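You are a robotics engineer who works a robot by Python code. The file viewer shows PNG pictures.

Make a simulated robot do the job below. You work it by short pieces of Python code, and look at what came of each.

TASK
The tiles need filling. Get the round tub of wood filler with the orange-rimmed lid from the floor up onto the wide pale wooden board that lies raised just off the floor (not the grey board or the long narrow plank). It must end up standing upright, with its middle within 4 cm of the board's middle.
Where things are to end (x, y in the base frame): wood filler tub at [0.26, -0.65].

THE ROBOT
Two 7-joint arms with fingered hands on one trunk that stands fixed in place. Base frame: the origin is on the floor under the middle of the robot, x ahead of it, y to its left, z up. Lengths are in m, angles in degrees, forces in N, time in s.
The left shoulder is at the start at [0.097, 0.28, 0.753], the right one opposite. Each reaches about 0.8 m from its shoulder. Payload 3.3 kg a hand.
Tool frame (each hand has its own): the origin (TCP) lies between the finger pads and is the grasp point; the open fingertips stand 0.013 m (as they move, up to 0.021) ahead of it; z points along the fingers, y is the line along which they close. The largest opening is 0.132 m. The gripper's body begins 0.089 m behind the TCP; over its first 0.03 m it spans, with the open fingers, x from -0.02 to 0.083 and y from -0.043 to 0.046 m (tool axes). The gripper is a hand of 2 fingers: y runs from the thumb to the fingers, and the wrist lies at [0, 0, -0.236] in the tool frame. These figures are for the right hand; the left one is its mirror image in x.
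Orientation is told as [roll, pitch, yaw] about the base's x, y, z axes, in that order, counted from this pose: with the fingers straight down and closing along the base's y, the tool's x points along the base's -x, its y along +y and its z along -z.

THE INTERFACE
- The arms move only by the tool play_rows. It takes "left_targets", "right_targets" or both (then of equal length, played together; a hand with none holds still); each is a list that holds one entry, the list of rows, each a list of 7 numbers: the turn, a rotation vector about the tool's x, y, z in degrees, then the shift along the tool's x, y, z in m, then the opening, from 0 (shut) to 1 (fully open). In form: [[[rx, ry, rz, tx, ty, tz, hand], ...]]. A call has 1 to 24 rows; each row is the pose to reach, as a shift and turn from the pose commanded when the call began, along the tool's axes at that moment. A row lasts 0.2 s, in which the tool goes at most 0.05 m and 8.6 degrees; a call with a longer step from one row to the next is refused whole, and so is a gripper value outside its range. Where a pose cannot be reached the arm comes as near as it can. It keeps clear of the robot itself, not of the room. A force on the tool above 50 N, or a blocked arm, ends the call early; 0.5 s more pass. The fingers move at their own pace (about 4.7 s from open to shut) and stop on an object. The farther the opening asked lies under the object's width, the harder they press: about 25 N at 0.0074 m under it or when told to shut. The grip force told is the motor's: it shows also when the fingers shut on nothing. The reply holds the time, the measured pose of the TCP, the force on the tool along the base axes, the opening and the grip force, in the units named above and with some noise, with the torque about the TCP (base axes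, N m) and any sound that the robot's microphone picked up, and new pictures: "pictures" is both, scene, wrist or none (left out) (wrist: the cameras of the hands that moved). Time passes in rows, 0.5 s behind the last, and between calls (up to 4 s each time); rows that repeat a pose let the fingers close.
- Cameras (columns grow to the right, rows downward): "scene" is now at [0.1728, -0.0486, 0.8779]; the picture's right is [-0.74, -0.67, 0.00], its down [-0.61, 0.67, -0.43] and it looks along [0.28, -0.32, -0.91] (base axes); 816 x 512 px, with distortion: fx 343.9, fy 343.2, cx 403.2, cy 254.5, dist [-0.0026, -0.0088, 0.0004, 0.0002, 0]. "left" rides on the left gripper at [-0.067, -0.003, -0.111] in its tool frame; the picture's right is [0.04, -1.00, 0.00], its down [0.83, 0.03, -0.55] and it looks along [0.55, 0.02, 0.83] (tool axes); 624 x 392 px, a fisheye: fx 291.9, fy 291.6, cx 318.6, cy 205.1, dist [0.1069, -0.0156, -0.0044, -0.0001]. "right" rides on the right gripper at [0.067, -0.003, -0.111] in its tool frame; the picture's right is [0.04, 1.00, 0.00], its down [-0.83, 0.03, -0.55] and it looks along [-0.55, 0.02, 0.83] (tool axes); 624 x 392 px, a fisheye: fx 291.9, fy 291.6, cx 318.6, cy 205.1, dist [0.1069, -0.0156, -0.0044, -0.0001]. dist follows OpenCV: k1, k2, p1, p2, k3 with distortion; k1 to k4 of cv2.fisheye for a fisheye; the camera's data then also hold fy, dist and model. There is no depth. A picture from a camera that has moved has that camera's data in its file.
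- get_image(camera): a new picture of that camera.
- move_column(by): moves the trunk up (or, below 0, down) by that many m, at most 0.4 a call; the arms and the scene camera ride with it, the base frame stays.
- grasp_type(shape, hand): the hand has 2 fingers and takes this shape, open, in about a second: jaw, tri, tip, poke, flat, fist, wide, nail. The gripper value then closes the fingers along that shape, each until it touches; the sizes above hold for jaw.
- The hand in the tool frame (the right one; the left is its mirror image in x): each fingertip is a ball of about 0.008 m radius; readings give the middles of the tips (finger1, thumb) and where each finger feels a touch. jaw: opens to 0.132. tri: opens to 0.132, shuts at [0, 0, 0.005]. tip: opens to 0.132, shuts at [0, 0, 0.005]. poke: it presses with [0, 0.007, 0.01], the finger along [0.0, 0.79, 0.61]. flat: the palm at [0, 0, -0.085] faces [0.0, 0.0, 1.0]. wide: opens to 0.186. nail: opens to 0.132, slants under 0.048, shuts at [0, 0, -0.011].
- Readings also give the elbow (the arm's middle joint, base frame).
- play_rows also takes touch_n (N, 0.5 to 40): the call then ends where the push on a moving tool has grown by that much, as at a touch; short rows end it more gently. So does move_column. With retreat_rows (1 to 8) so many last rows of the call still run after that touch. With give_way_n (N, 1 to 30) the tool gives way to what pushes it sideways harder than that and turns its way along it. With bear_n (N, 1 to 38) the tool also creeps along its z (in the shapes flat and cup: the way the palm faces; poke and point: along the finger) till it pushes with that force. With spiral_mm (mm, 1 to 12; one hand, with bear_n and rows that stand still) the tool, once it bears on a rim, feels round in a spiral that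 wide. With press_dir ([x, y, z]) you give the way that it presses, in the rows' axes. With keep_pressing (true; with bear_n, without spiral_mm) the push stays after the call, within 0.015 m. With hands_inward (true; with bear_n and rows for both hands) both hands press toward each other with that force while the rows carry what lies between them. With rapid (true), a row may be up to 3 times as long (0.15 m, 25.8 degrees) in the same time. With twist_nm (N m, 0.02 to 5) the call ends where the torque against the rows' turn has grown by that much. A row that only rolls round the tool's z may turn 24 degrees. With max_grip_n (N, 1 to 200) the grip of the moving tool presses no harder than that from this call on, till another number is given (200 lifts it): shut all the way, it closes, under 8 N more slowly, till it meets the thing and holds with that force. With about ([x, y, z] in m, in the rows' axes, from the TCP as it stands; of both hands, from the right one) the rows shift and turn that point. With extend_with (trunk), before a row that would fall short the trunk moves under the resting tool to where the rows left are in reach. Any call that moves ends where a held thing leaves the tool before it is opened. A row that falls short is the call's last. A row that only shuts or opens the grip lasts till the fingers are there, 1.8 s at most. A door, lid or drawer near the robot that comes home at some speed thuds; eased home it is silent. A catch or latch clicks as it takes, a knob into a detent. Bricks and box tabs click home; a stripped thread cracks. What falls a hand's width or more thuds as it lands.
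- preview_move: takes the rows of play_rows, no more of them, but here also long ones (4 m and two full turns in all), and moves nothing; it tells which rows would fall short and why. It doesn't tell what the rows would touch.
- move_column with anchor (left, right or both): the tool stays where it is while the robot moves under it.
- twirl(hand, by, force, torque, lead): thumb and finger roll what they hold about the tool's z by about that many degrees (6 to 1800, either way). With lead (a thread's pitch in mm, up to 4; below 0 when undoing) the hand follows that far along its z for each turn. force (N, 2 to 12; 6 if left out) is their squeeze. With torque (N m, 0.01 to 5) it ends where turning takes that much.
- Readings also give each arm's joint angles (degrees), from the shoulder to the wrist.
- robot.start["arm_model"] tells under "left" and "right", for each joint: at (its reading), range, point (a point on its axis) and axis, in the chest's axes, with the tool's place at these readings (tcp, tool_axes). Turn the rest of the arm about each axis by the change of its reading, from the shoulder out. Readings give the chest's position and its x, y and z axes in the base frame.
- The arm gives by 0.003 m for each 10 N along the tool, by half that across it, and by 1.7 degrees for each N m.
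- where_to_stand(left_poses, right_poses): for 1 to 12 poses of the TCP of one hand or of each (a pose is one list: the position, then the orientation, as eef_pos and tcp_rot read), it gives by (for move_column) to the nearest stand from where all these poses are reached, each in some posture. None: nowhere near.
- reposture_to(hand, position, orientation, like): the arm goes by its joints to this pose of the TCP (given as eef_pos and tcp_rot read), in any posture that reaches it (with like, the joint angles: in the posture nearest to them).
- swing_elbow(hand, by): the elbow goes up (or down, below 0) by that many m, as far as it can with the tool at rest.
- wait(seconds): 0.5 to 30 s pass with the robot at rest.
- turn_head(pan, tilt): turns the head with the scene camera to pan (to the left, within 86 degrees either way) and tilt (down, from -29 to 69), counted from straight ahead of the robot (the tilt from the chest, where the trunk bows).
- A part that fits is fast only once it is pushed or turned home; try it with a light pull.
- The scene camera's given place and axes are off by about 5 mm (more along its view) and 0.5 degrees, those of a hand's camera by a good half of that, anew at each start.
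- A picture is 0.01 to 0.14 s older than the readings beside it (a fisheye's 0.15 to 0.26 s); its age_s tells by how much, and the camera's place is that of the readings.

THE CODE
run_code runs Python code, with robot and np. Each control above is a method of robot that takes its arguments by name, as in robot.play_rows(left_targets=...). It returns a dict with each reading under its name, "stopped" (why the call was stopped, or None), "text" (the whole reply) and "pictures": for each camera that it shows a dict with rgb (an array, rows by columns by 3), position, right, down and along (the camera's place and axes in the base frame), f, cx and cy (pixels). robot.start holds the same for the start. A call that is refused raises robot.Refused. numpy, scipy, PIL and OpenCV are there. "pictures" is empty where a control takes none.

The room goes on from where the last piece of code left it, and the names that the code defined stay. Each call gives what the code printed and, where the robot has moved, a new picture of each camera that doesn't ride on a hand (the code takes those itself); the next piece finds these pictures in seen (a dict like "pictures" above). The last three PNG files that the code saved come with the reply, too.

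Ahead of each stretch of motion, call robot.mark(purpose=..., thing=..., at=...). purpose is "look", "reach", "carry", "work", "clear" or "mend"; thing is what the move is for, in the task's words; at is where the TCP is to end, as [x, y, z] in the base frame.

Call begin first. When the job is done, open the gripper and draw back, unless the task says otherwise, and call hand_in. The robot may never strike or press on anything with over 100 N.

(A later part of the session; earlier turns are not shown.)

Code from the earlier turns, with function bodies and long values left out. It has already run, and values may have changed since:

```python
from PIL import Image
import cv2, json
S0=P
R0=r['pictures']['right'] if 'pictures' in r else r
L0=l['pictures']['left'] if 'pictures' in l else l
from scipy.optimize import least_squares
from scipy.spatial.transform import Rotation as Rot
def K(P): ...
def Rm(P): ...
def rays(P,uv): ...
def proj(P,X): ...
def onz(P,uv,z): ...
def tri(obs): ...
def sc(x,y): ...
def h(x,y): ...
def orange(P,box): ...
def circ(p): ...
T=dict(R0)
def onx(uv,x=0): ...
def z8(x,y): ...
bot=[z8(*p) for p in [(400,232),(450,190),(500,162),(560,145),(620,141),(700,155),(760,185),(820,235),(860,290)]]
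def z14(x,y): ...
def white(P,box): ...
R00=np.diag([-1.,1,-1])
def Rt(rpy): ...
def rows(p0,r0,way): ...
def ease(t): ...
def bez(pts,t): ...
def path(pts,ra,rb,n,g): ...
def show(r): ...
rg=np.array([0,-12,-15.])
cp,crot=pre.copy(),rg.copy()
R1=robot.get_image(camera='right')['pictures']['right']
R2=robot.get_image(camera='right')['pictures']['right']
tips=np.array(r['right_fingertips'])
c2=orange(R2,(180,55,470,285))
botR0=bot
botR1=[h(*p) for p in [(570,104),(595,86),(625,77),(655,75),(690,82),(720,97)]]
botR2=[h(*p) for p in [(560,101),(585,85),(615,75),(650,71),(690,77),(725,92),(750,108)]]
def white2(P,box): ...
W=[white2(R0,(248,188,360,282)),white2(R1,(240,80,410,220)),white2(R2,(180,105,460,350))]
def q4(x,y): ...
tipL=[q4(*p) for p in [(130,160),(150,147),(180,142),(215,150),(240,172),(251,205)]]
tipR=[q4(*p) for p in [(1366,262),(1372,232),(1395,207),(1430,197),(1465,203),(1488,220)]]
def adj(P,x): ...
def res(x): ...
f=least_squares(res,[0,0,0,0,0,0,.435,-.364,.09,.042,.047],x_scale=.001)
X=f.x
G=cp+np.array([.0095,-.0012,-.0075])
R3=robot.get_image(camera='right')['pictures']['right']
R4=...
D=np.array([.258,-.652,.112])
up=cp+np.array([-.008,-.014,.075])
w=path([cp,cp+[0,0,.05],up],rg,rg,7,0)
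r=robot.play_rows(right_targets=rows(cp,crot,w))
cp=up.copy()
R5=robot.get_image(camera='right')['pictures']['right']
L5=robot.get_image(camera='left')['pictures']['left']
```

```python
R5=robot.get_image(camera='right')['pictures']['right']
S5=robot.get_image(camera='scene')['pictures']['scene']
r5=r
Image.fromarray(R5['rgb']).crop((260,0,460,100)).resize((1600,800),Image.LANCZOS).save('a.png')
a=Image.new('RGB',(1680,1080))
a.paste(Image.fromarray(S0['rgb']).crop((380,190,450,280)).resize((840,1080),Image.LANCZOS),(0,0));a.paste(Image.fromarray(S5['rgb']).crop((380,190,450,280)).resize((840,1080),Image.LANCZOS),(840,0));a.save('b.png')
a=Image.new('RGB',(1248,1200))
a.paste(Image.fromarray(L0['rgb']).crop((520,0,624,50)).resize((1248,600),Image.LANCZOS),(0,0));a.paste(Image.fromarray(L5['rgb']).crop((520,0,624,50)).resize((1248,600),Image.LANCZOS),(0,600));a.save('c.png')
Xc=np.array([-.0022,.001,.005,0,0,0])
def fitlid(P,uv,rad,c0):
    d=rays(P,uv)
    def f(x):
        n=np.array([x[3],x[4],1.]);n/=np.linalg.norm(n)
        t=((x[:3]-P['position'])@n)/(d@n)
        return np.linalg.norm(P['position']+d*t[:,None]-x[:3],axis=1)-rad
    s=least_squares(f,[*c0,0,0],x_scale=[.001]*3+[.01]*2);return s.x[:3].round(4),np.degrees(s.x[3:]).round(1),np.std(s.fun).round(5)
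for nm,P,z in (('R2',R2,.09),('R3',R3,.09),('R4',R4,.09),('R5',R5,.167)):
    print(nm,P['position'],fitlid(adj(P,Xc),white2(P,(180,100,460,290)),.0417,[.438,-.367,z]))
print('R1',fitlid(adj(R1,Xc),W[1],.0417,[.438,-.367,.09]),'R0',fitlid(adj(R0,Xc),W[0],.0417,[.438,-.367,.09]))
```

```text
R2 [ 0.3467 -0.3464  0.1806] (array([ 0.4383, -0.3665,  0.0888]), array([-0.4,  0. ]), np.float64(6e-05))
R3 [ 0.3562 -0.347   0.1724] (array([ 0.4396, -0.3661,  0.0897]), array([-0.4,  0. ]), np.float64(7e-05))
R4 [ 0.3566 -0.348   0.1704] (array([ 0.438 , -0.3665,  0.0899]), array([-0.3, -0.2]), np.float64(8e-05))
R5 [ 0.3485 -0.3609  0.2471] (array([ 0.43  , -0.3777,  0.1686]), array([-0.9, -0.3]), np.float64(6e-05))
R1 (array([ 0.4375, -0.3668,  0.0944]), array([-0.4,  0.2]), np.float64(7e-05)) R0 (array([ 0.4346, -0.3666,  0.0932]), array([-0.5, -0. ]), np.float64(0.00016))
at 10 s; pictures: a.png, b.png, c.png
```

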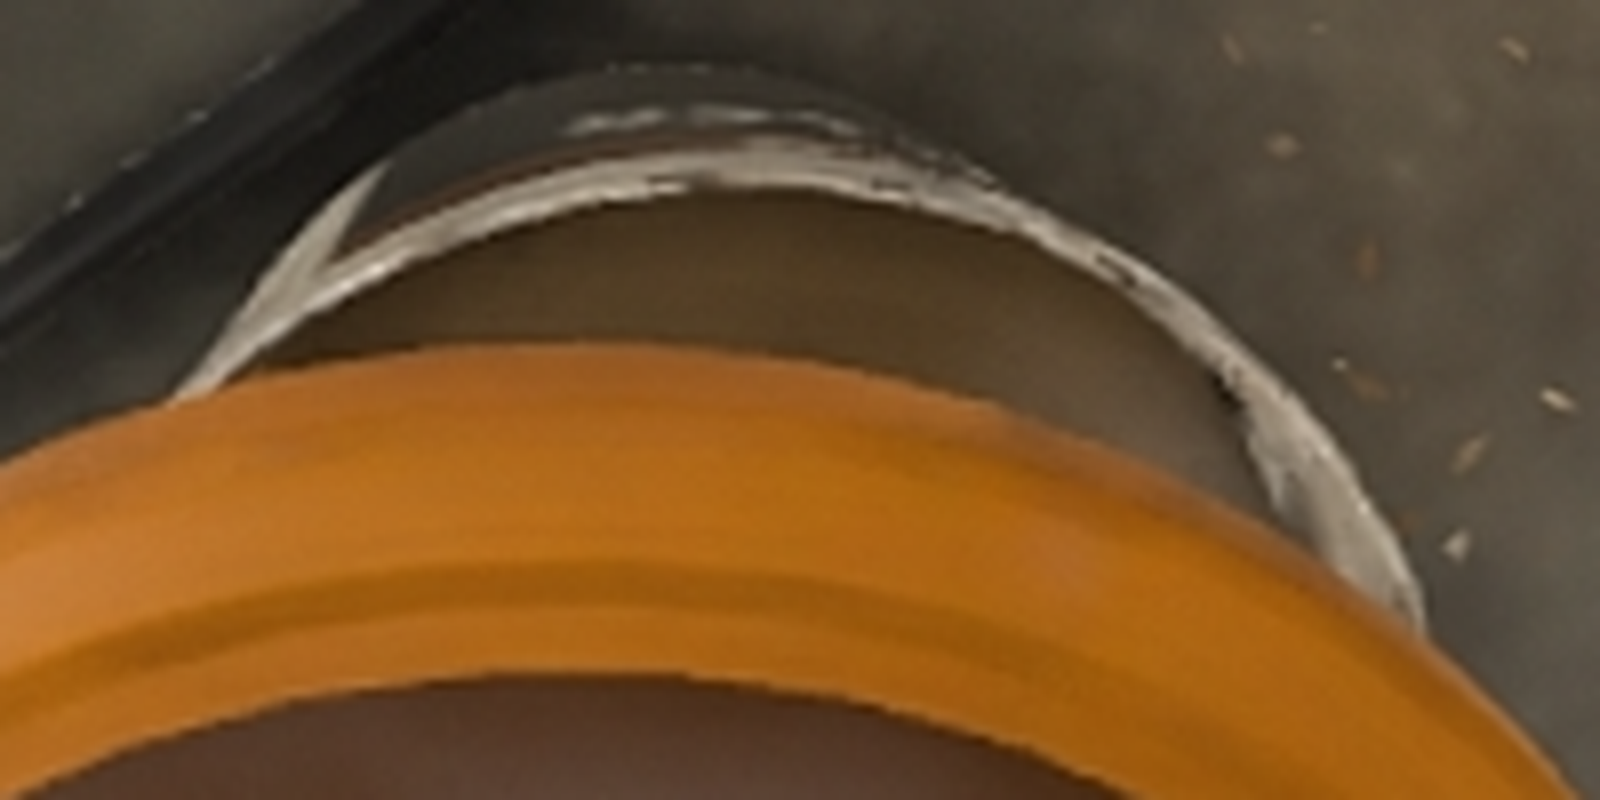

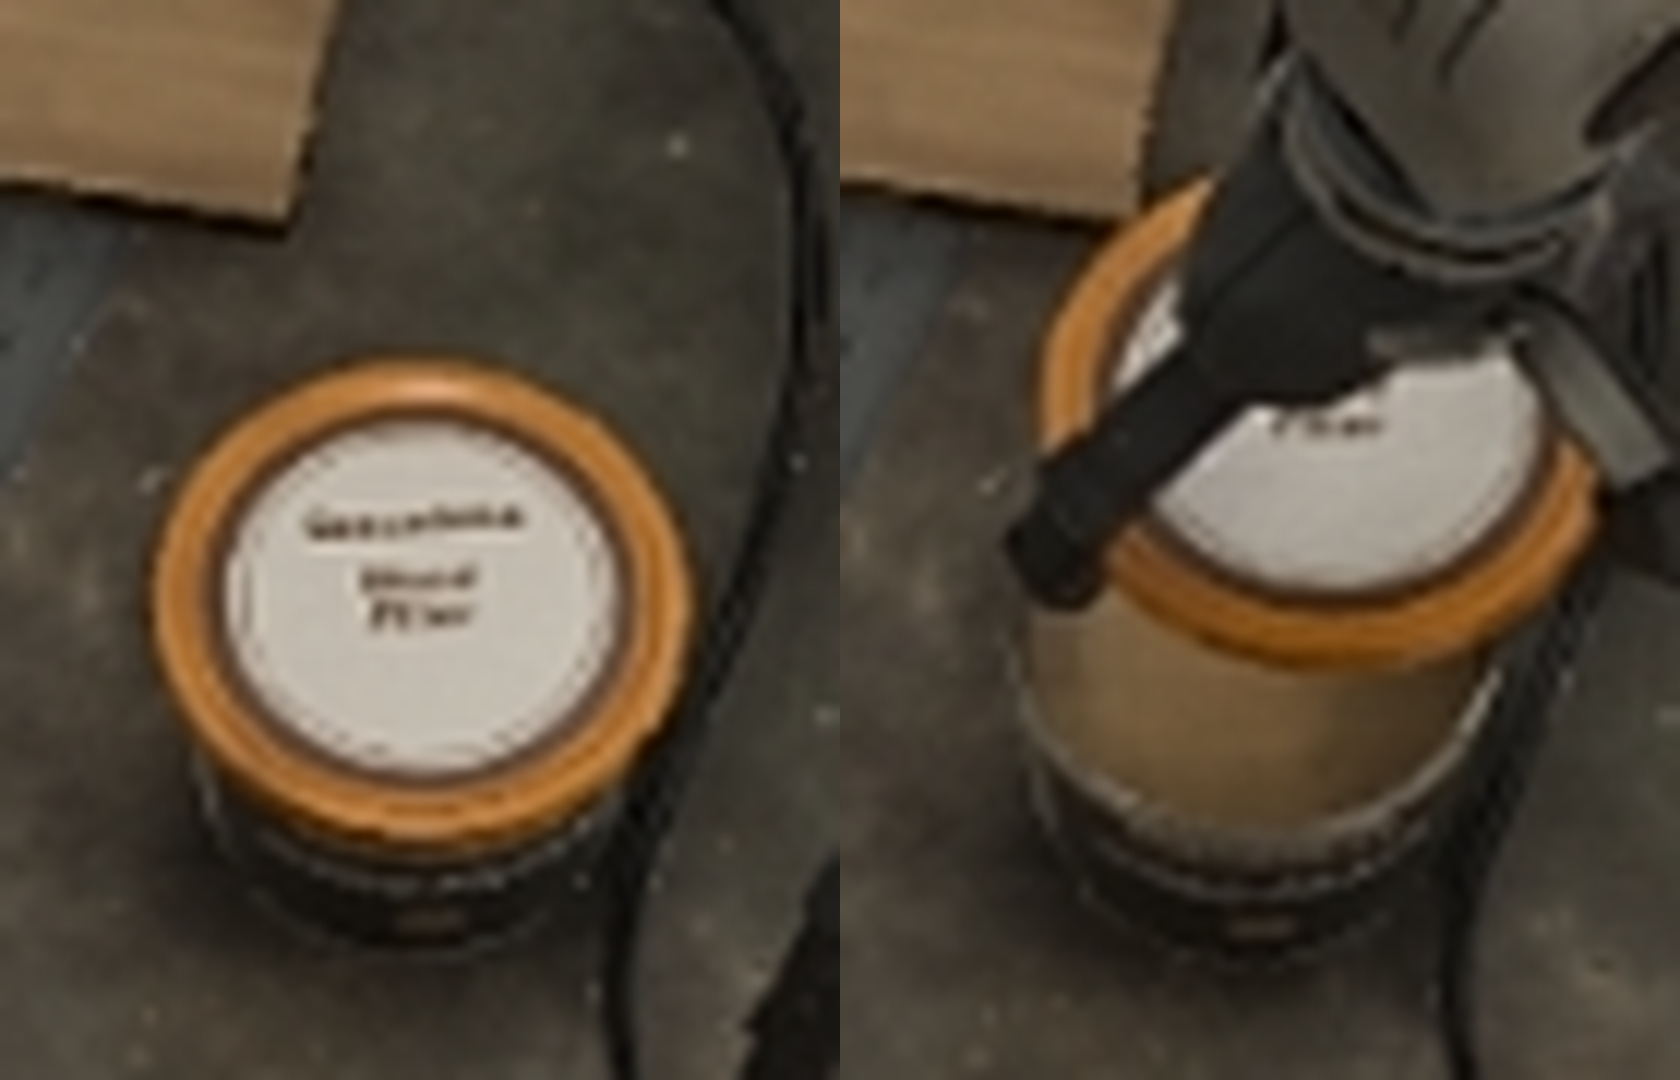

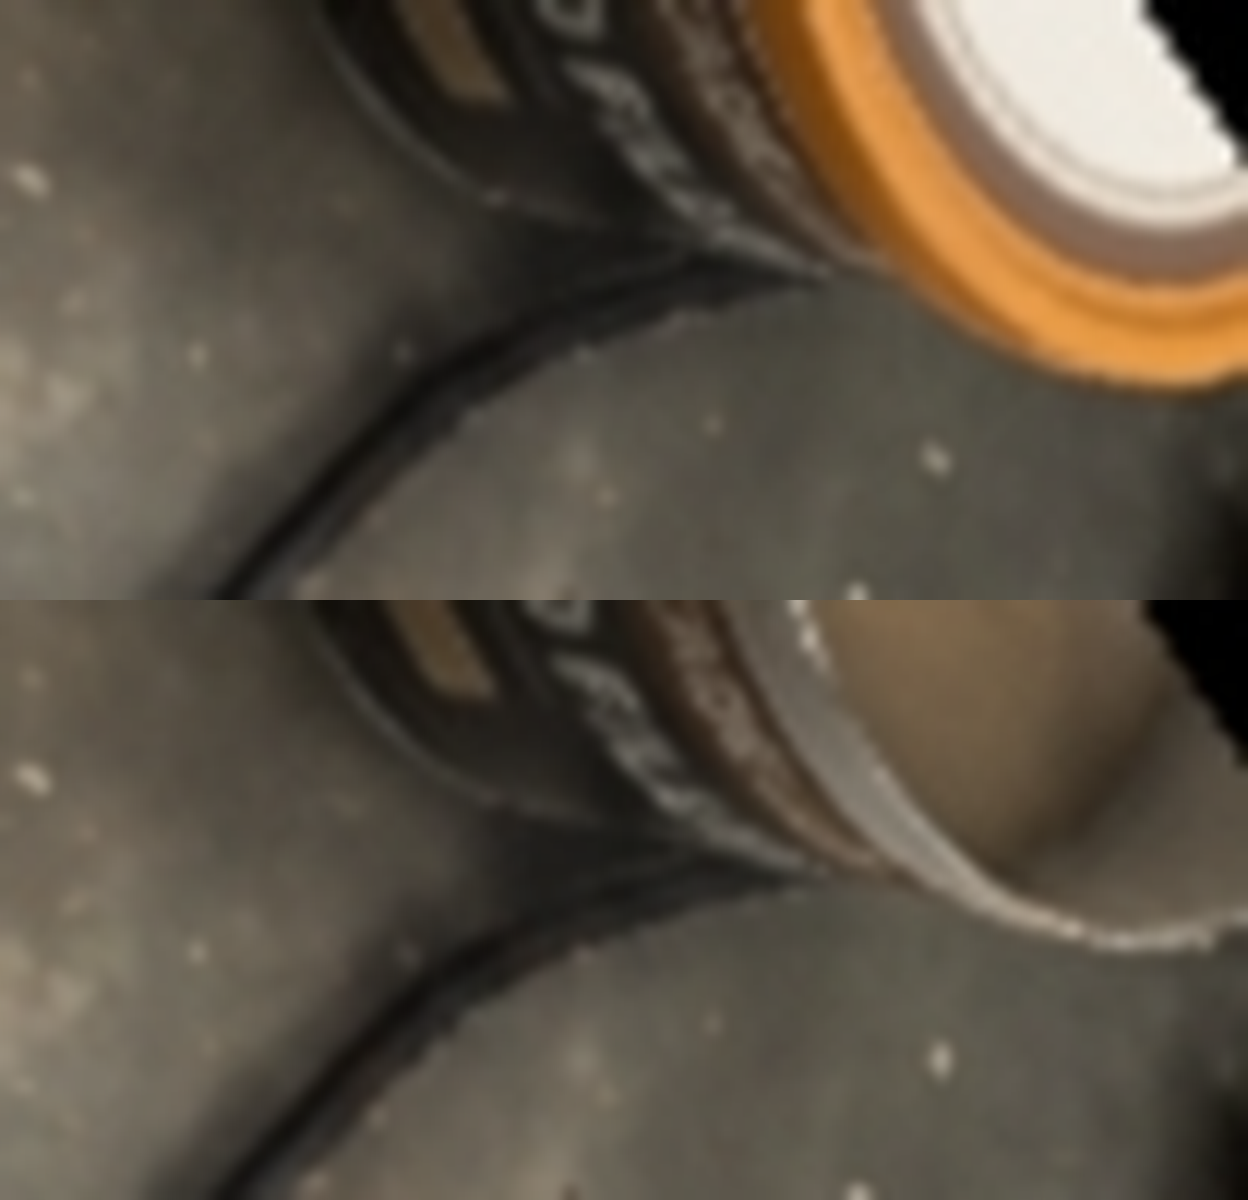

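```python
def a8(x,y): return np.array([260+(x+.5)/8-.5,(y+.5)/8-.5])
inner=[a8(*p) for p in [(225,380),(300,318),(400,262),(500,226),(600,203),(700,190),(800,190),(900,202),(1000,230),(1100,280),(1180,335),(1240,392)]]
outer=[a8(*p) for p in [(1300,410),(1360,490),(1400,565),(1425,630)]]
b5=[a8(*p) for p in [(400,150),(480,102),(560,76),(660,66),(760,76),(840,102)]]
Q=adj(R5,Xc)
for z in (.083,.086,.089,.092):
    c=circ(onz(Q,inner,z));print(z,c,np.linalg.norm(onz(Q,outer,z)[:,:2]-c[0],axis=1).round(4))
print(circ(onz(Q,b5,0.001)))
for P,b in ((R0,botR0),(R1,botR1),(R2,botR2)): print(circ(onz(adj(P,Xc),b,0.001)))
Tc=adj(T,Xc)
def onx2(uv,x=0):
    d=rays(Tc,uv); return Tc['position']+d*((x-Tc['position'][0])/d[:,0])[:,None]
print('open',onx2([h(290,370),h(265,470),h(997,400),h(1030,503)],0.011).round(4).tolist())
print('grip',onx2([h(328,372),h(235,483),h(980,402),h(1047,509)],0.011).round(4).tolist())
print('grip prox',onx2([h(*p) for p in [(372,450),(345,490),(322,525),(360,590),(400,680),(428,735)]]).round(4).tolist())
print('grip prox',onx2([h(*p) for p in [(935,460),(952,505),(968,540),(940,600),(912,680),(890,735)]]).round(4).tolist())
def side(lean,head):
    # camera on top; z leaning outward along heading
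    A=Rt([0,-lean,head])@Rot.from_euler('z',180,degrees=True).as_matrix()
    return Rot.from_matrix(A@R00.T).as_euler('xyz',degrees=True)
for lean in (30,40,45,50,55,60,65):
    for nm,pos,head in (('pick',[.438,-.365,.045],-14),('place',[.258,-.652,.075],-66)):
        o=[]
        for rr in ([0,-lean,head],side(lean,head)):
            t=robot.preview_move(right_targets=rows(cp,crot,[(np.array(pos)+[0,0,.1],rr,0),(pos,rr,0)]))['text'].split('\n')[0]
            o.append(t+' | '+robot.where_to_stand(right_poses=[[*pos,*map(float,rr)]])['text'])
        print(lean,nm,o)
```

```text
0.083 (array([ 0.4383, -0.3657]), np.float64(0.0538), np.float64(0.0002)) [0.0558 0.056  0.0562 0.0564]
0.086 (array([ 0.4367, -0.3657]), np.float64(0.0528), np.float64(0.0002)) [0.0548 0.055  0.0552 0.0554]
0.089 (array([ 0.4351, -0.3656]), np.float64(0.0518), np.float64(0.0002)) [0.0537 0.0539 0.0541 0.0543]
0.092 (array([ 0.4335, -0.3656]), np.float64(0.0508), np.float64(0.0001)) [0.0527 0.0529 0.0531 0.0533]
(array([ 0.4329, -0.3651]), np.float64(0.0443), np.float64(0.0001))
(array([ 0.4337, -0.3669]), np.float64(0.0452), np.float64(0.0002))
(array([ 0.439, -0.367]), np.float64(0.0484), np.float64(0.0002))
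(array([ 0.4365, -0.3664]), np.float64(0.0467), np.float64(0.0002))
open [[0.011, -0.0689, -0.0185], [0.011, -0.0577, -0.0477], [0.011, 0.067, -0.0202], [0.011, 0.0565, -0.0499]]
grip [[0.011, -0.0604, -0.019], [0.011, -0.0611, -0.051], [0.011, 0.0624, -0.0212], [0.011, 0.0589, -0.0513]]
grip prox [[0.0, -0.0504, -0.0277], [0.0, -0.0511, -0.0388], [0.0, -0.0517, -0.0472], [0.0, -0.0407, -0.059], [0.0, -0.0309, -0.0721], [0.0, -0.0258, -0.0788]]
grip prox [[0.0, 0.0546, -0.0252], [0.0, 0.0524, -0.038], [0.0, 0.0516, -0.0466], [0.0, 0.0413, -0.0585], [0.0, 0.0322, -0.0711], [0.0, 0.027, -0.0783]]
30 pick ['every row is in reach | by: None', 'every row is in reach | by: None']
30 place ['every row is in reach | by: None', 'every row is in reach | by: None']
40 pick ['every row is in reach | by: None', 'every row is in reach | by: None']
40 place ['every row is in reach | by: None', 'every row is in reach | by: None']
45 pick ['right hand would fall short: row 2 (row 2: the arm is stretched; short by 0.011 m and 0.0 degrees; no clear posture reaches the last pose from here; with extend_with the robot looks for a place from which the rows are in reach) | by: None', 'right hand would fall short: row 2 (row 2: the arm is stretched; short by 0.005 m and 0.0 degrees; no clear posture reaches the last pose from here; with extend_with the robot looks for a place from which the rows are in reach) | by: None']
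45 place ['every row is in reach | by: None', 'every row is in reach | by: None']
50 pick ['right hand would fall short: row 2 (row 2: the arm is stretched; short by 0.022 m and 0.0 degrees; no clear posture reaches the last pose from here; with extend_with the robot looks for a place from which the rows are in reach) | by: None', 'right hand would fall short: row 2 (row 2: the arm is stretched; short by 0.017 m and 0.0 degrees; no clear posture reaches the last pose from here; with extend_with the robot looks for a place from which the rows are in reach) | by: None']
50 place ['right hand would fall short: row 2 (row 2: the arm is stretched; short by 0.01 m and 0.0 degrees; no clear posture reaches the last pose from here; with extend_with the robot looks for a place from which the rows are in reach) | by: None', 'right hand would fall short: row 2 (row 2: the arm is stretched; short by 0.006 m and 0.0 degrees; no clear posture reaches the last pose from here; with extend_with the robot looks for a place from which the rows are in reach) | by: None']
55 pick ['right hand would fall short: row 2 (row 2: the arm is stretched; short by 0.044 m and 0.0 degrees; no clear posture reaches the last pose from here; with extend_with the robot looks for a place from which the rows are in reach) | by: None', 'right hand would fall short: row 2 (row 2: the arm is stretched; short by 0.03 m and 0.0 degrees; no clear posture reaches the last pose from here; with extend_with the robot looks for a place from which the rows are in reach) | by: None']
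55 place ['right hand would fall short: row 2 (row 2: the arm is stretched; short by 0.02 m and 0.0 degrees; no clear posture reaches the last pose from here; with extend_with the robot looks for a place from which the rows are in reach) | by: None', 'right hand would fall short: row 2 (row 2: the arm is stretched; short by 0.017 m and 0.0 degrees; no clear posture reaches the last pose from here; with extend_with the robot looks for a place from which the rows are in reach) | by: None']
60 pick ['right hand would fall short: row 2 (row 2: the arm is stretched; short by 0.058 m and 0.0 degrees; no clear posture reaches the last pose from here; with extend_with the robot looks for a place from which the rows are in reach) | by: None', 'right hand would fall short: row 2 (row 2: the arm is stretched; short by 0.043 m and 0.0 degrees; no clear posture reaches the last pose from here; with extend_with the robot looks for a place from which the rows are in reach) | by: None']
60 place ['right hand would fall short: row 2 (row 2: the arm is stretched; short by 0.032 m and 0.0 degrees; no clear posture reaches the last pose from here; with extend_with the robot looks for a place from which the rows are in reach) | by: None', 'right hand would fall short: row 2 (row 2: the arm is stretched; short by 0.031 m and 0.0 degrees; no clear posture reaches the last pose from here; with extend_with the robot looks for a place from which the rows are in reach) | by: None']
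65 pick ['right hand would fall short: row 2 (row 2: the arm is stretched; short by 0.059 m and 0.0 degrees; no clear posture reaches the last pose from here; with extend_with the robot looks for a place from which the rows are in reach) | by: None', 'right hand would fall short: row 2 (row 2: the arm is stretched; short by 0.059 m and 0.0 degrees; no clear posture reaches the last pose from here; with extend_with the robot looks for a place from which the rows are in reach) | by: None']
65 place ['right hand would fall short: row 2 (row 2: the arm is stretched; short by 0.05 m and 0.0 degrees; no clear posture reaches the last pose from here; with extend_with the robot looks for a place from which the rows are in reach) | by: None', 'right hand would fall short: row 2 (row 2: the arm is stretched; short by 0.045 m and 0.0 degrees; no clear posture reaches the last pose from here; with extend_with the robot looks for a place from which the rows are in reach) | by: None']
at 10 s; pictures: scene
```

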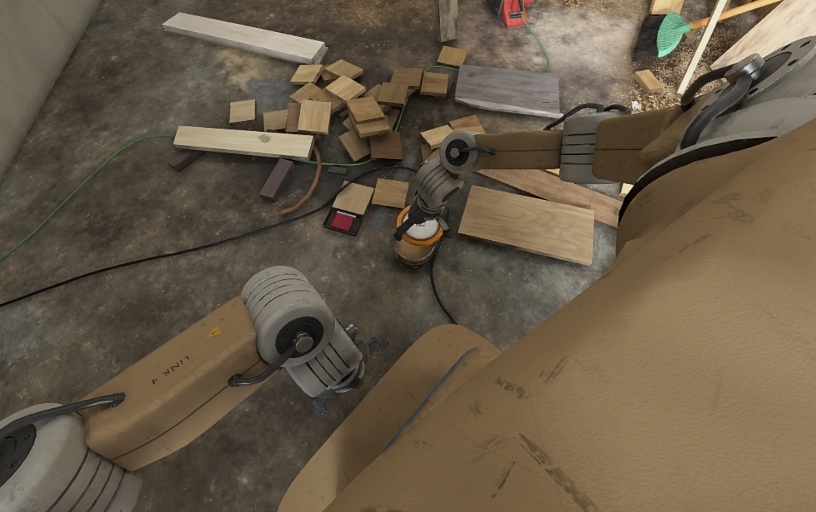

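```python
Gs=G+np.array([0,-.0005,-.001])
robot.mark(purpose='mend',thing='orange-rimmed lid of the wood filler tub',at=Gs.tolist())
tg=np.array([Gs[0],Gs[1],.106])
w=path([cp,[tg[0],tg[1],.13],tg],rg,rg,6,0)
r=robot.play_rows(right_targets=rows(cp,crot,w),max_grip_n=9); show(r)
cp=tg.copy()
R6=robot.get_image(camera='right')['pictures']['right']
L6=robot.get_image(camera='left')['pictures']['left']
Image.fromarray(R6['rgb']).resize((1248,784),Image.LANCZOS).save('a.png')
Image.fromarray(R6['rgb']).crop((230,0,430,100)).resize((1600,800),Image.LANCZOS).save('b.png')
Image.fromarray(L6['rgb']).crop((520,0,624,50)).resize((1248,600),Image.LANCZOS).save('c.png')
print(R6['position'],fitlid(adj(R6,Xc),white2(R6,(180,100,460,290)),.0417,[.438,-.367,.12]))
```

```text
None
time_s: 11.5
right_eef_pos: [0.4437, -0.3681, 0.1082]
right_tcp_rot: [-0.1, -11.8, -14.8]
right_ft_force: [-0.6, 0.5, -0.8]
right_moment: [-0.03, 0.03, -0.01]
right_opening: 0.1058
right_grasp_force: 8.9
right_shape: jaw
right_fingertips: [[-0.0001, 0.0603, 0.005], [-0.0006, -0.0626, 0.0042]]
right_touch: [[-0.0013, 0.058, -0.0083], [0.0011, -0.0581, -0.0173]]
right_joint angles: [45.0, 31.8, -50.8, 55.4, -33.4, -35.0, -3.8]
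right_elbow: [0.2155, -0.413, 0.5238]
right joints allow a turn about the tool's z of: [360.0, -240.0]
trunk travel left (down, up): [-0.041, 0.72]
chest position: [0.082, -0.001, 0.76]
chest axes: [[0.9269, 0.0007, -0.3754], [0.0, 1.0, 0.0019], [0.3754, -0.0018, 0.9269]]
head pan, tilt: [-47.7, 64.6]
[ 0.3565 -0.3481  0.2016] (array([ 0.4377, -0.3662,  0.1225]), array([-0.5, -0.2]), np.float64(6e-05))
at 11 s; pictures: scene, a.png, b.png, c.png
```

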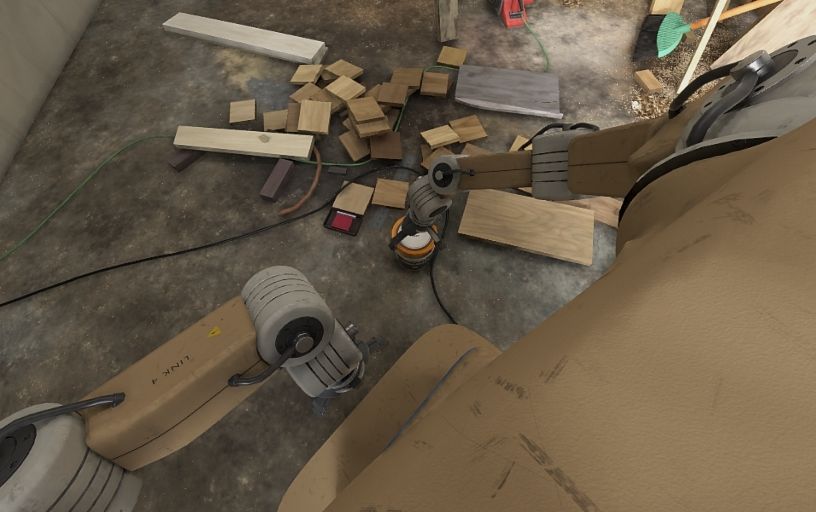

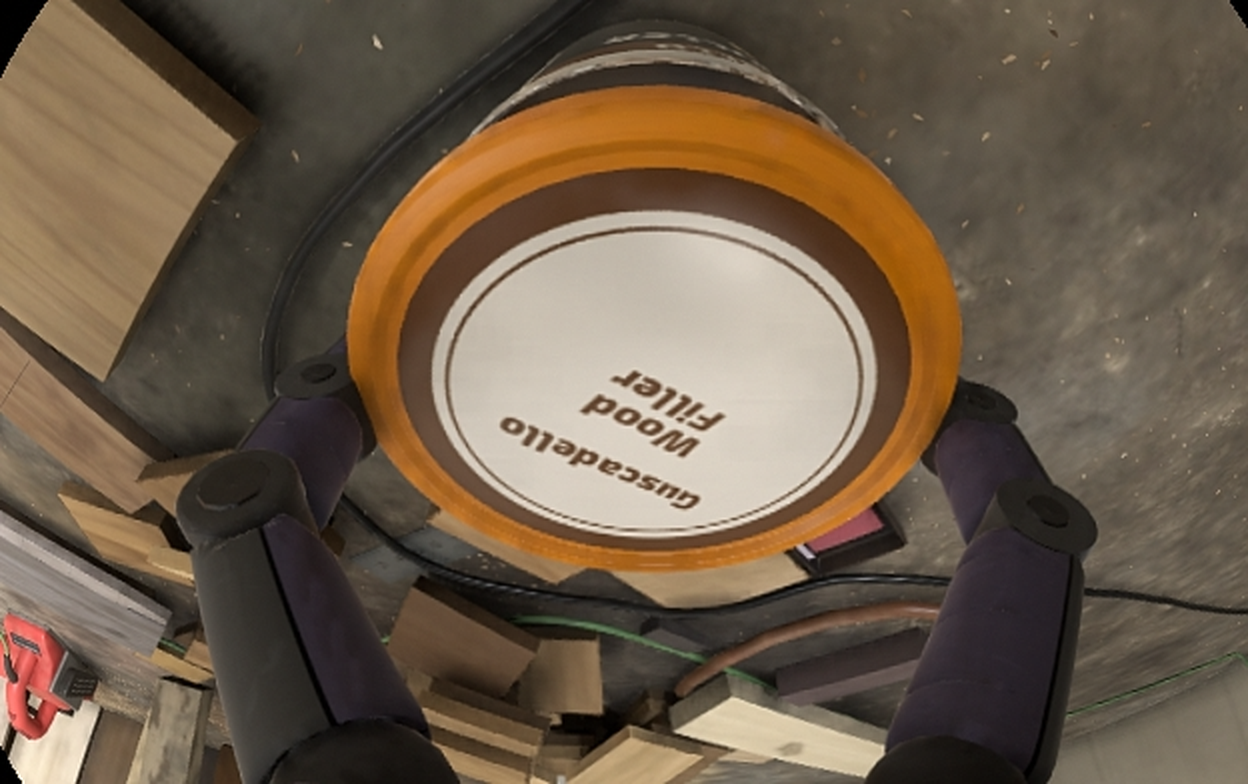

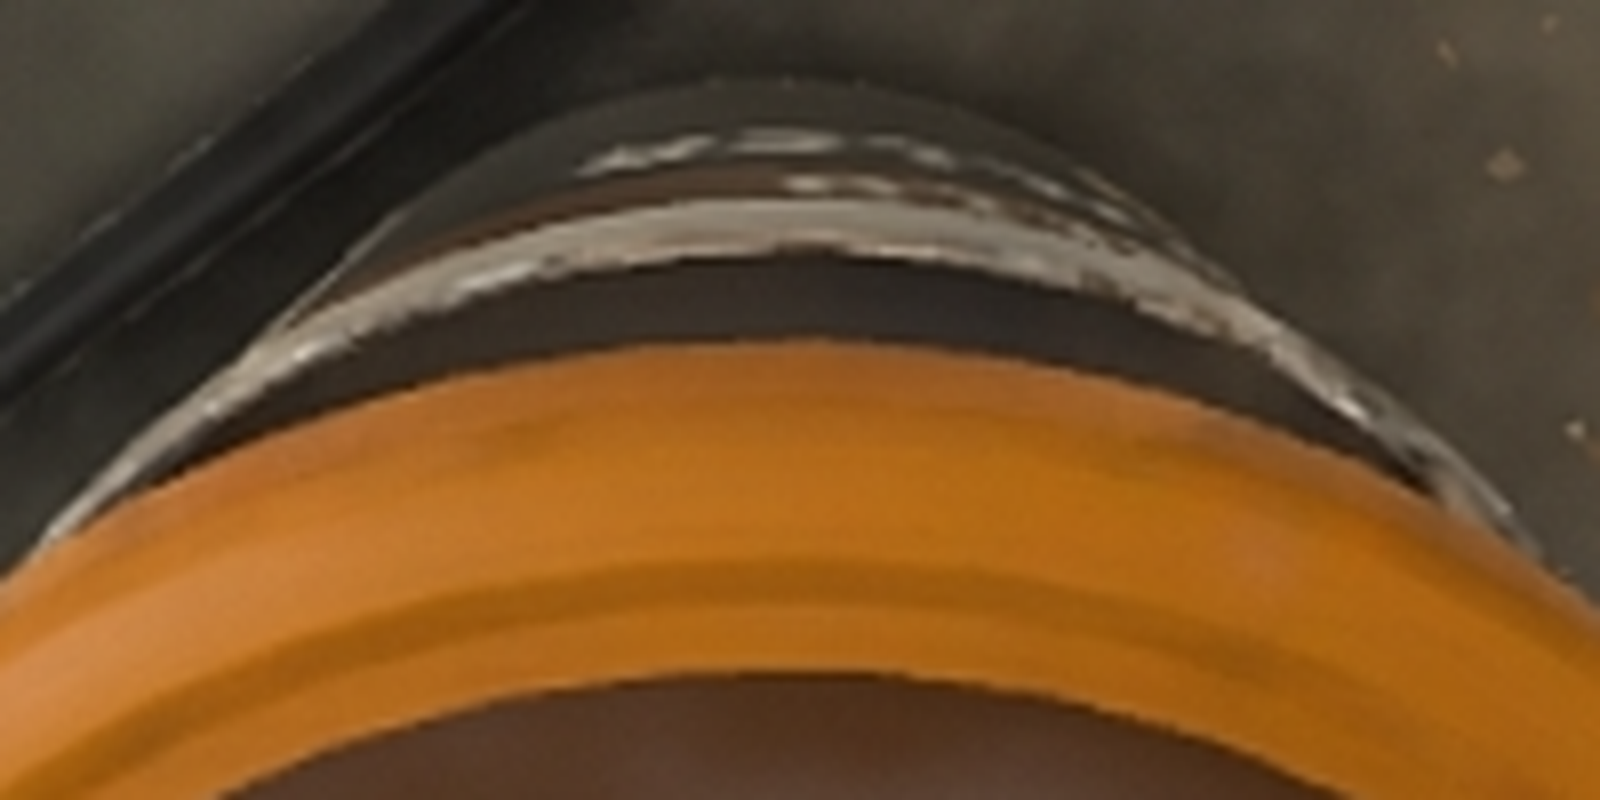

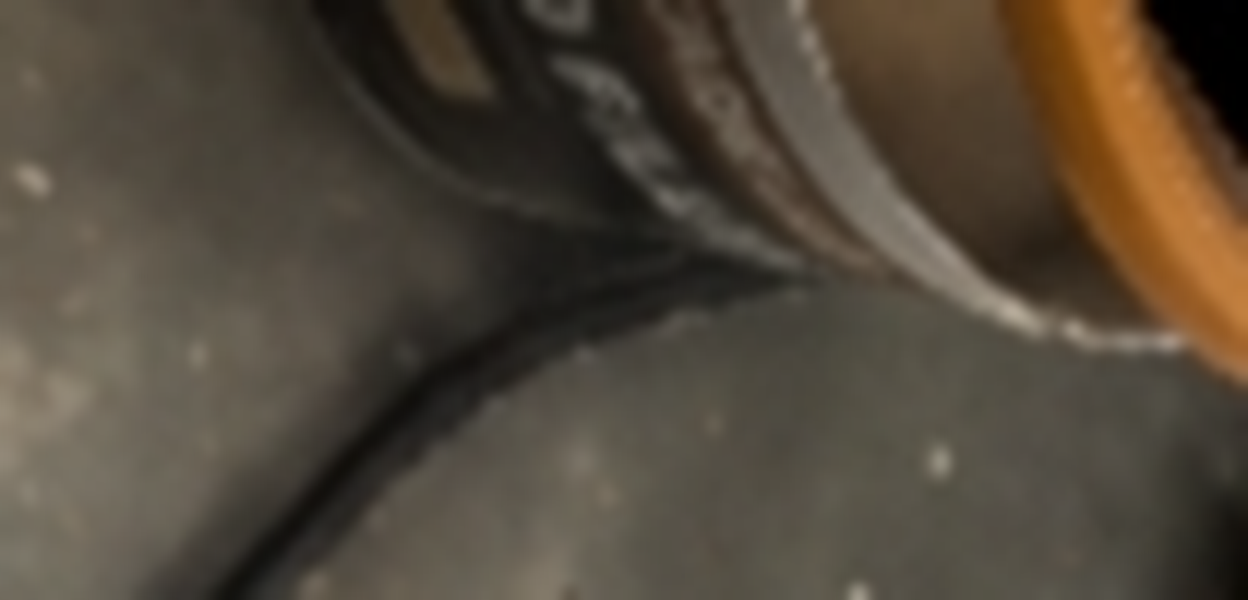

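```python
def b8(x,y): return np.array([230+(x+.5)/8-.5,(y+.5)/8-.5])
in6=[b8(*p) for p in [(95,518),(200,430),(300,372),(400,325),(500,290),(600,268),(700,256),(800,253),(900,258),(1000,272),(1100,298),(1200,335),(1300,388),(1400,462)]]
Q=adj(R6,Xc)
for z in (.083,.086,.089,.092): print(z,circ(onz(Q,in6,z)),circ(onz(adj(R5,Xc),inner,z)))
# shift of the tub seen by the still cameras
def shift(A,B,box):
    x0,y0,x1,y1=box
    g=lambda P:cv2.resize(cv2.cvtColor(P['rgb'],cv2.COLOR_RGB2GRAY),None,fx=8,fy=8,interpolation=cv2.INTER_CUBIC)
    a=g(A)[y0*8:y1*8,x0*8:x1*8];b=g(B)[y0*8-16:y1*8+16,x0*8-16:x1*8+16]
    m=cv2.matchTemplate(b,a,cv2.TM_CCOEFF_NORMED);_,v,_,l=cv2.minMaxLoc(m);return (np.array(l)-16)/8,v
d,v=shift(L0,L6,(548,3,578,20));d0,v0=shift(L0,L6,(500,25,570,60));print(d,v,d0,v0)
print(onz(L0,[np.array([565,10])+d-d0],.03)-onz(L0,[[565,10]],.03))
d,v=shift(S0,S5,(402,263,428,270));d0,v0=shift(S0,S5,(330,180,400,240));print(d,v,d0,v0)
print(onz(S0,[np.array([415,266])+d-d0],.03)-onz(S0,[[415,266]],.03))
```

```text
0.083 (array([ 0.4389, -0.3658]), np.float64(0.0548), np.float64(0.0001)) (array([ 0.4383, -0.3657]), np.float64(0.0538), np.float64(0.0002))
0.086 (array([ 0.4369, -0.3654]), np.float64(0.0534), np.float64(0.0001)) (array([ 0.4367, -0.3657]), np.float64(0.0528), np.float64(0.0002))
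0.089 (array([ 0.4348, -0.3651]), np.float64(0.052), np.float64(0.0001)) (array([ 0.4351, -0.3656]), np.float64(0.0518), np.float64(0.0002))
0.092 (array([ 0.4328, -0.3647]), np.float64(0.0506), np.float64(0.0001)) (array([ 0.4335, -0.3656]), np.float64(0.0508), np.float64(0.0001))
[-1.   -0.25] 0.9820293188095093 [ 0.125 -0.125] 0.9932243824005127
[[-0.00023984  0.00199577  0.        ]]
[-0.625  0.625] 0.8610870242118835 [-0.125  0.   ] 0.9390879273414612
[[-0.00021834  0.00227097  0.        ]]
at 11 s; pictures: none, as the robot has not moved
```

```python
Gs=np.array([cp[0],cp[1]+.0015,.074])
robot.mark(purpose='mend',thing='orange-rimmed lid of the wood filler tub',at=Gs.tolist())
w=[(np.array([Gs[0],Gs[1],z]),rg,0) for z in np.linspace(cp[2],Gs[2],13)[1:]]
r=robot.play_rows(right_targets=rows(cp,crot,w),touch_n=6); show(r)
cp=Gs.copy() if r['stopped'] is None else np.array(r['right_eef_pos'])
def look(n='a.png'):
    P=robot.get_image(camera='right')['pictures']['right']; L=robot.get_image(camera='left')['pictures']['left']
    Image.fromarray(P['rgb']).resize((1248,784),Image.LANCZOS).save(n)
    a=Image.new('RGB',(1248,1200))
    a.paste(Image.fromarray(L0['rgb']).crop((520,0,624,50)).resize((1248,600),Image.LANCZOS),(0,0));a.paste(Image.fromarray(L['rgb']).crop((520,0,624,50)).resize((1248,600),Image.LANCZOS),(0,600));a.save('c.png')
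    return P,L
R7,L7=look()
print(R7['position'],fitlid(adj(R7,Xc),white2(R7,(180,90,460,300)),.0417,[.438,-.367,.09]))
```

```text
None
time_s: 14.1
right_eef_pos: [0.4432, -0.3673, 0.0767]
right_tcp_rot: [-0.2, -11.8, -14.8]
right_ft_force: [-0.2, -0.1, 3.6]
right_moment: [-0.05, 0.01, 0.02]
right_opening: 0.1062
right_grasp_force: 9.3
right_shape: jaw
right_fingertips: [[-0.0001, 0.0603, 0.005], [-0.0006, -0.0626, 0.0042]]
right_touch: [[-0.0009, 0.0586, -0.0076], [0.0005, -0.0586, -0.0178]]
right_joint angles: [47.2, 25.5, -53.3, 40.5, -27.7, -28.0, -9.8]
right_elbow: [0.2286, -0.3845, 0.5188]
right joints allow a turn about the tool's z of: [360.0, -240.0]
trunk travel left (down, up): [-0.041, 0.72]
chest position: [0.0818, -0.0008, 0.7601]
chest axes: [[0.9269, 0.0006, -0.3752], [0.0001, 1.0, 0.0016], [0.3752, -0.0015, 0.9269]]
head pan, tilt: [-47.7, 64.6]
[ 0.3565 -0.3458  0.1711] (array([ 0.4377, -0.3641,  0.0915]), array([-0.6, -0.2]), np.float64(6e-05))
at 14 s; pictures: scene, a.png, c.png
```

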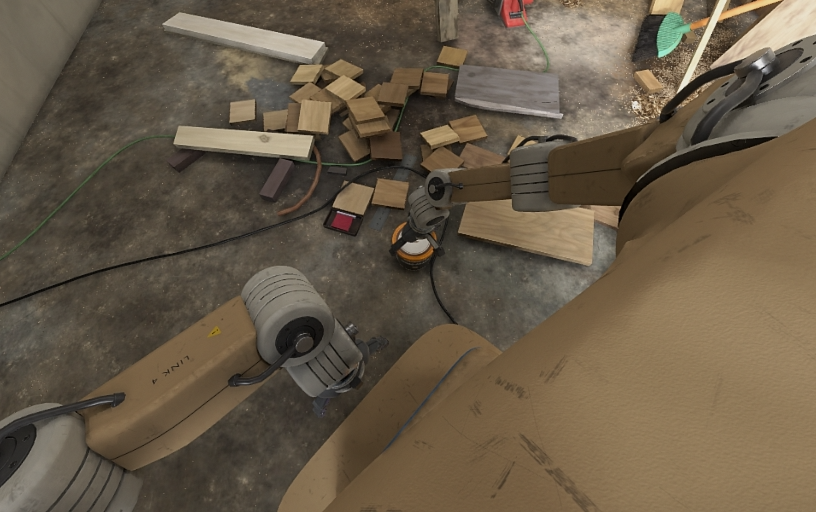

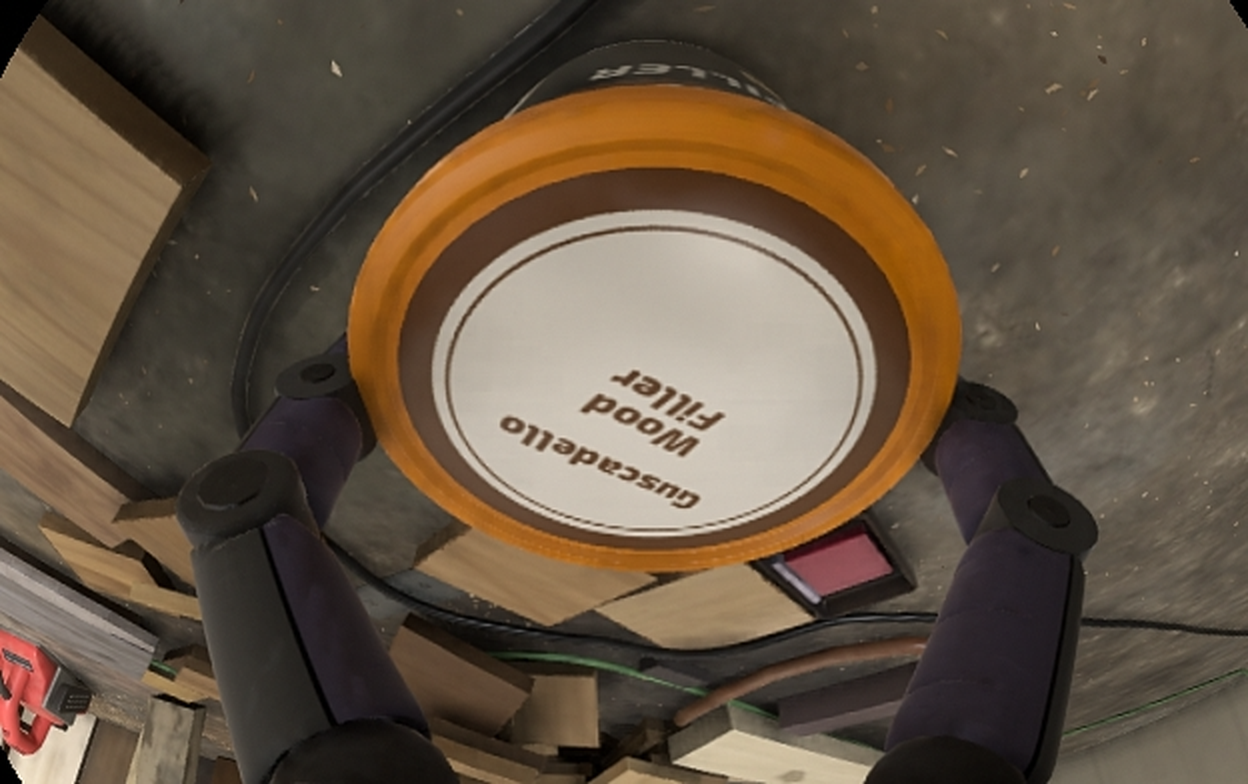

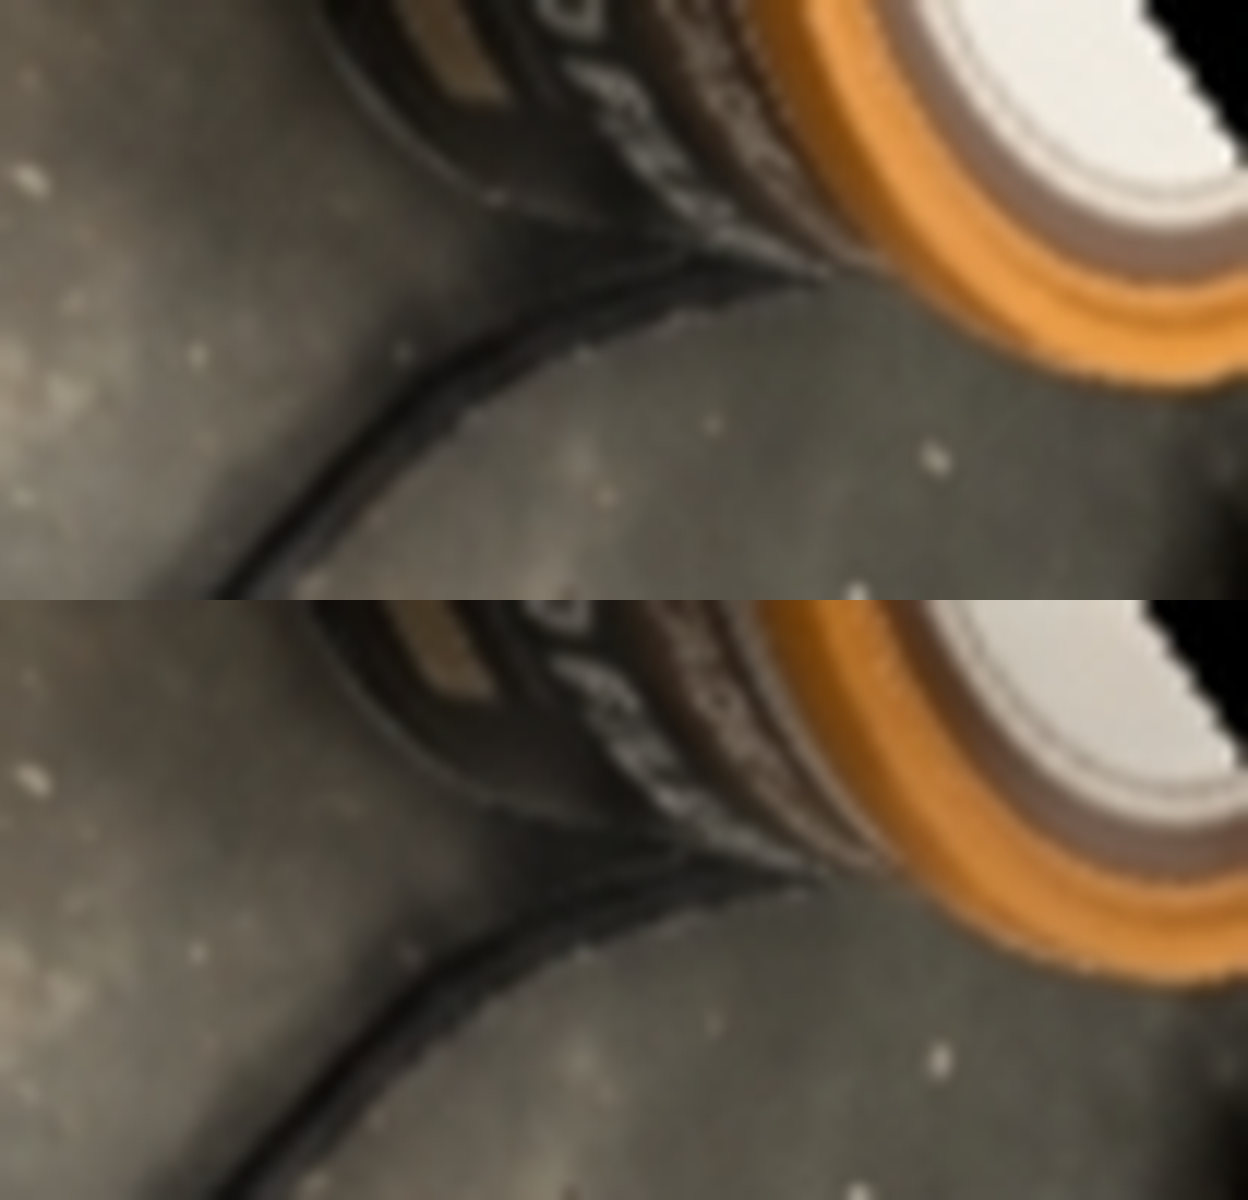

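```python
robot.mark(purpose='mend',thing='orange-rimmed lid of the wood filler tub',at=(cp-[0,0,.003]).tolist())
dn=(Rt(crot).T@np.array([0,0,-1.])).tolist()
r=robot.play_rows(right_targets=[[[0,0,0,0,0,0,0]]*8],bear_n=20,press_dir=dn,max_grip_n=25); show(r)
R8,L8=look()
print(R8['position'],fitlid(adj(R8,Xc),white2(R8,(180,90,460,300)),.0417,[.438,-.367,.09]))
```

```text
None
time_s: 15.9
right_eef_pos: [0.4434, -0.3677, 0.0723]
right_tcp_rot: [0.2, -11.9, -14.8]
right_ft_force: [-4.2, -1.6, 18.5]
right_mean force: [-4.05, -1.04, 16.72]
right_moment: [0.22, -0.03, 0.09]
right_opening: 0.1024
right_grasp_force: 24.4
right_shape: jaw
right_fingertips: [[0.0, 0.0591, 0.0047], [-0.0003, -0.0595, 0.0035]]
right_touch: [[-0.0013, 0.0567, -0.0046], [-0.0006, -0.0569, -0.0188]]
right_joint angles: [48.0, 24.1, -53.5, 36.7, -26.9, -25.7, -11.3]
right_elbow: [0.231, -0.3792, 0.5146]
right joints allow a turn about the tool's z of: [360.0, -240.0]
trunk travel left (down, up): [-0.041, 0.72]
chest position: [0.0812, 0.0, 0.7607]
chest axes: [[0.9274, 0.0003, -0.3741], [0.0, 1.0, 0.0007], [0.3741, -0.0007, 0.9274]]
head pan, tilt: [-47.7, 64.6]
heard: snap
[ 0.3567 -0.3474  0.167 ] (array([ 0.4409, -0.3629,  0.0901]), array([1.4, 2.3]), np.float64(0.00131))
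at 16 s; pictures: scene, a.png, c.png
```

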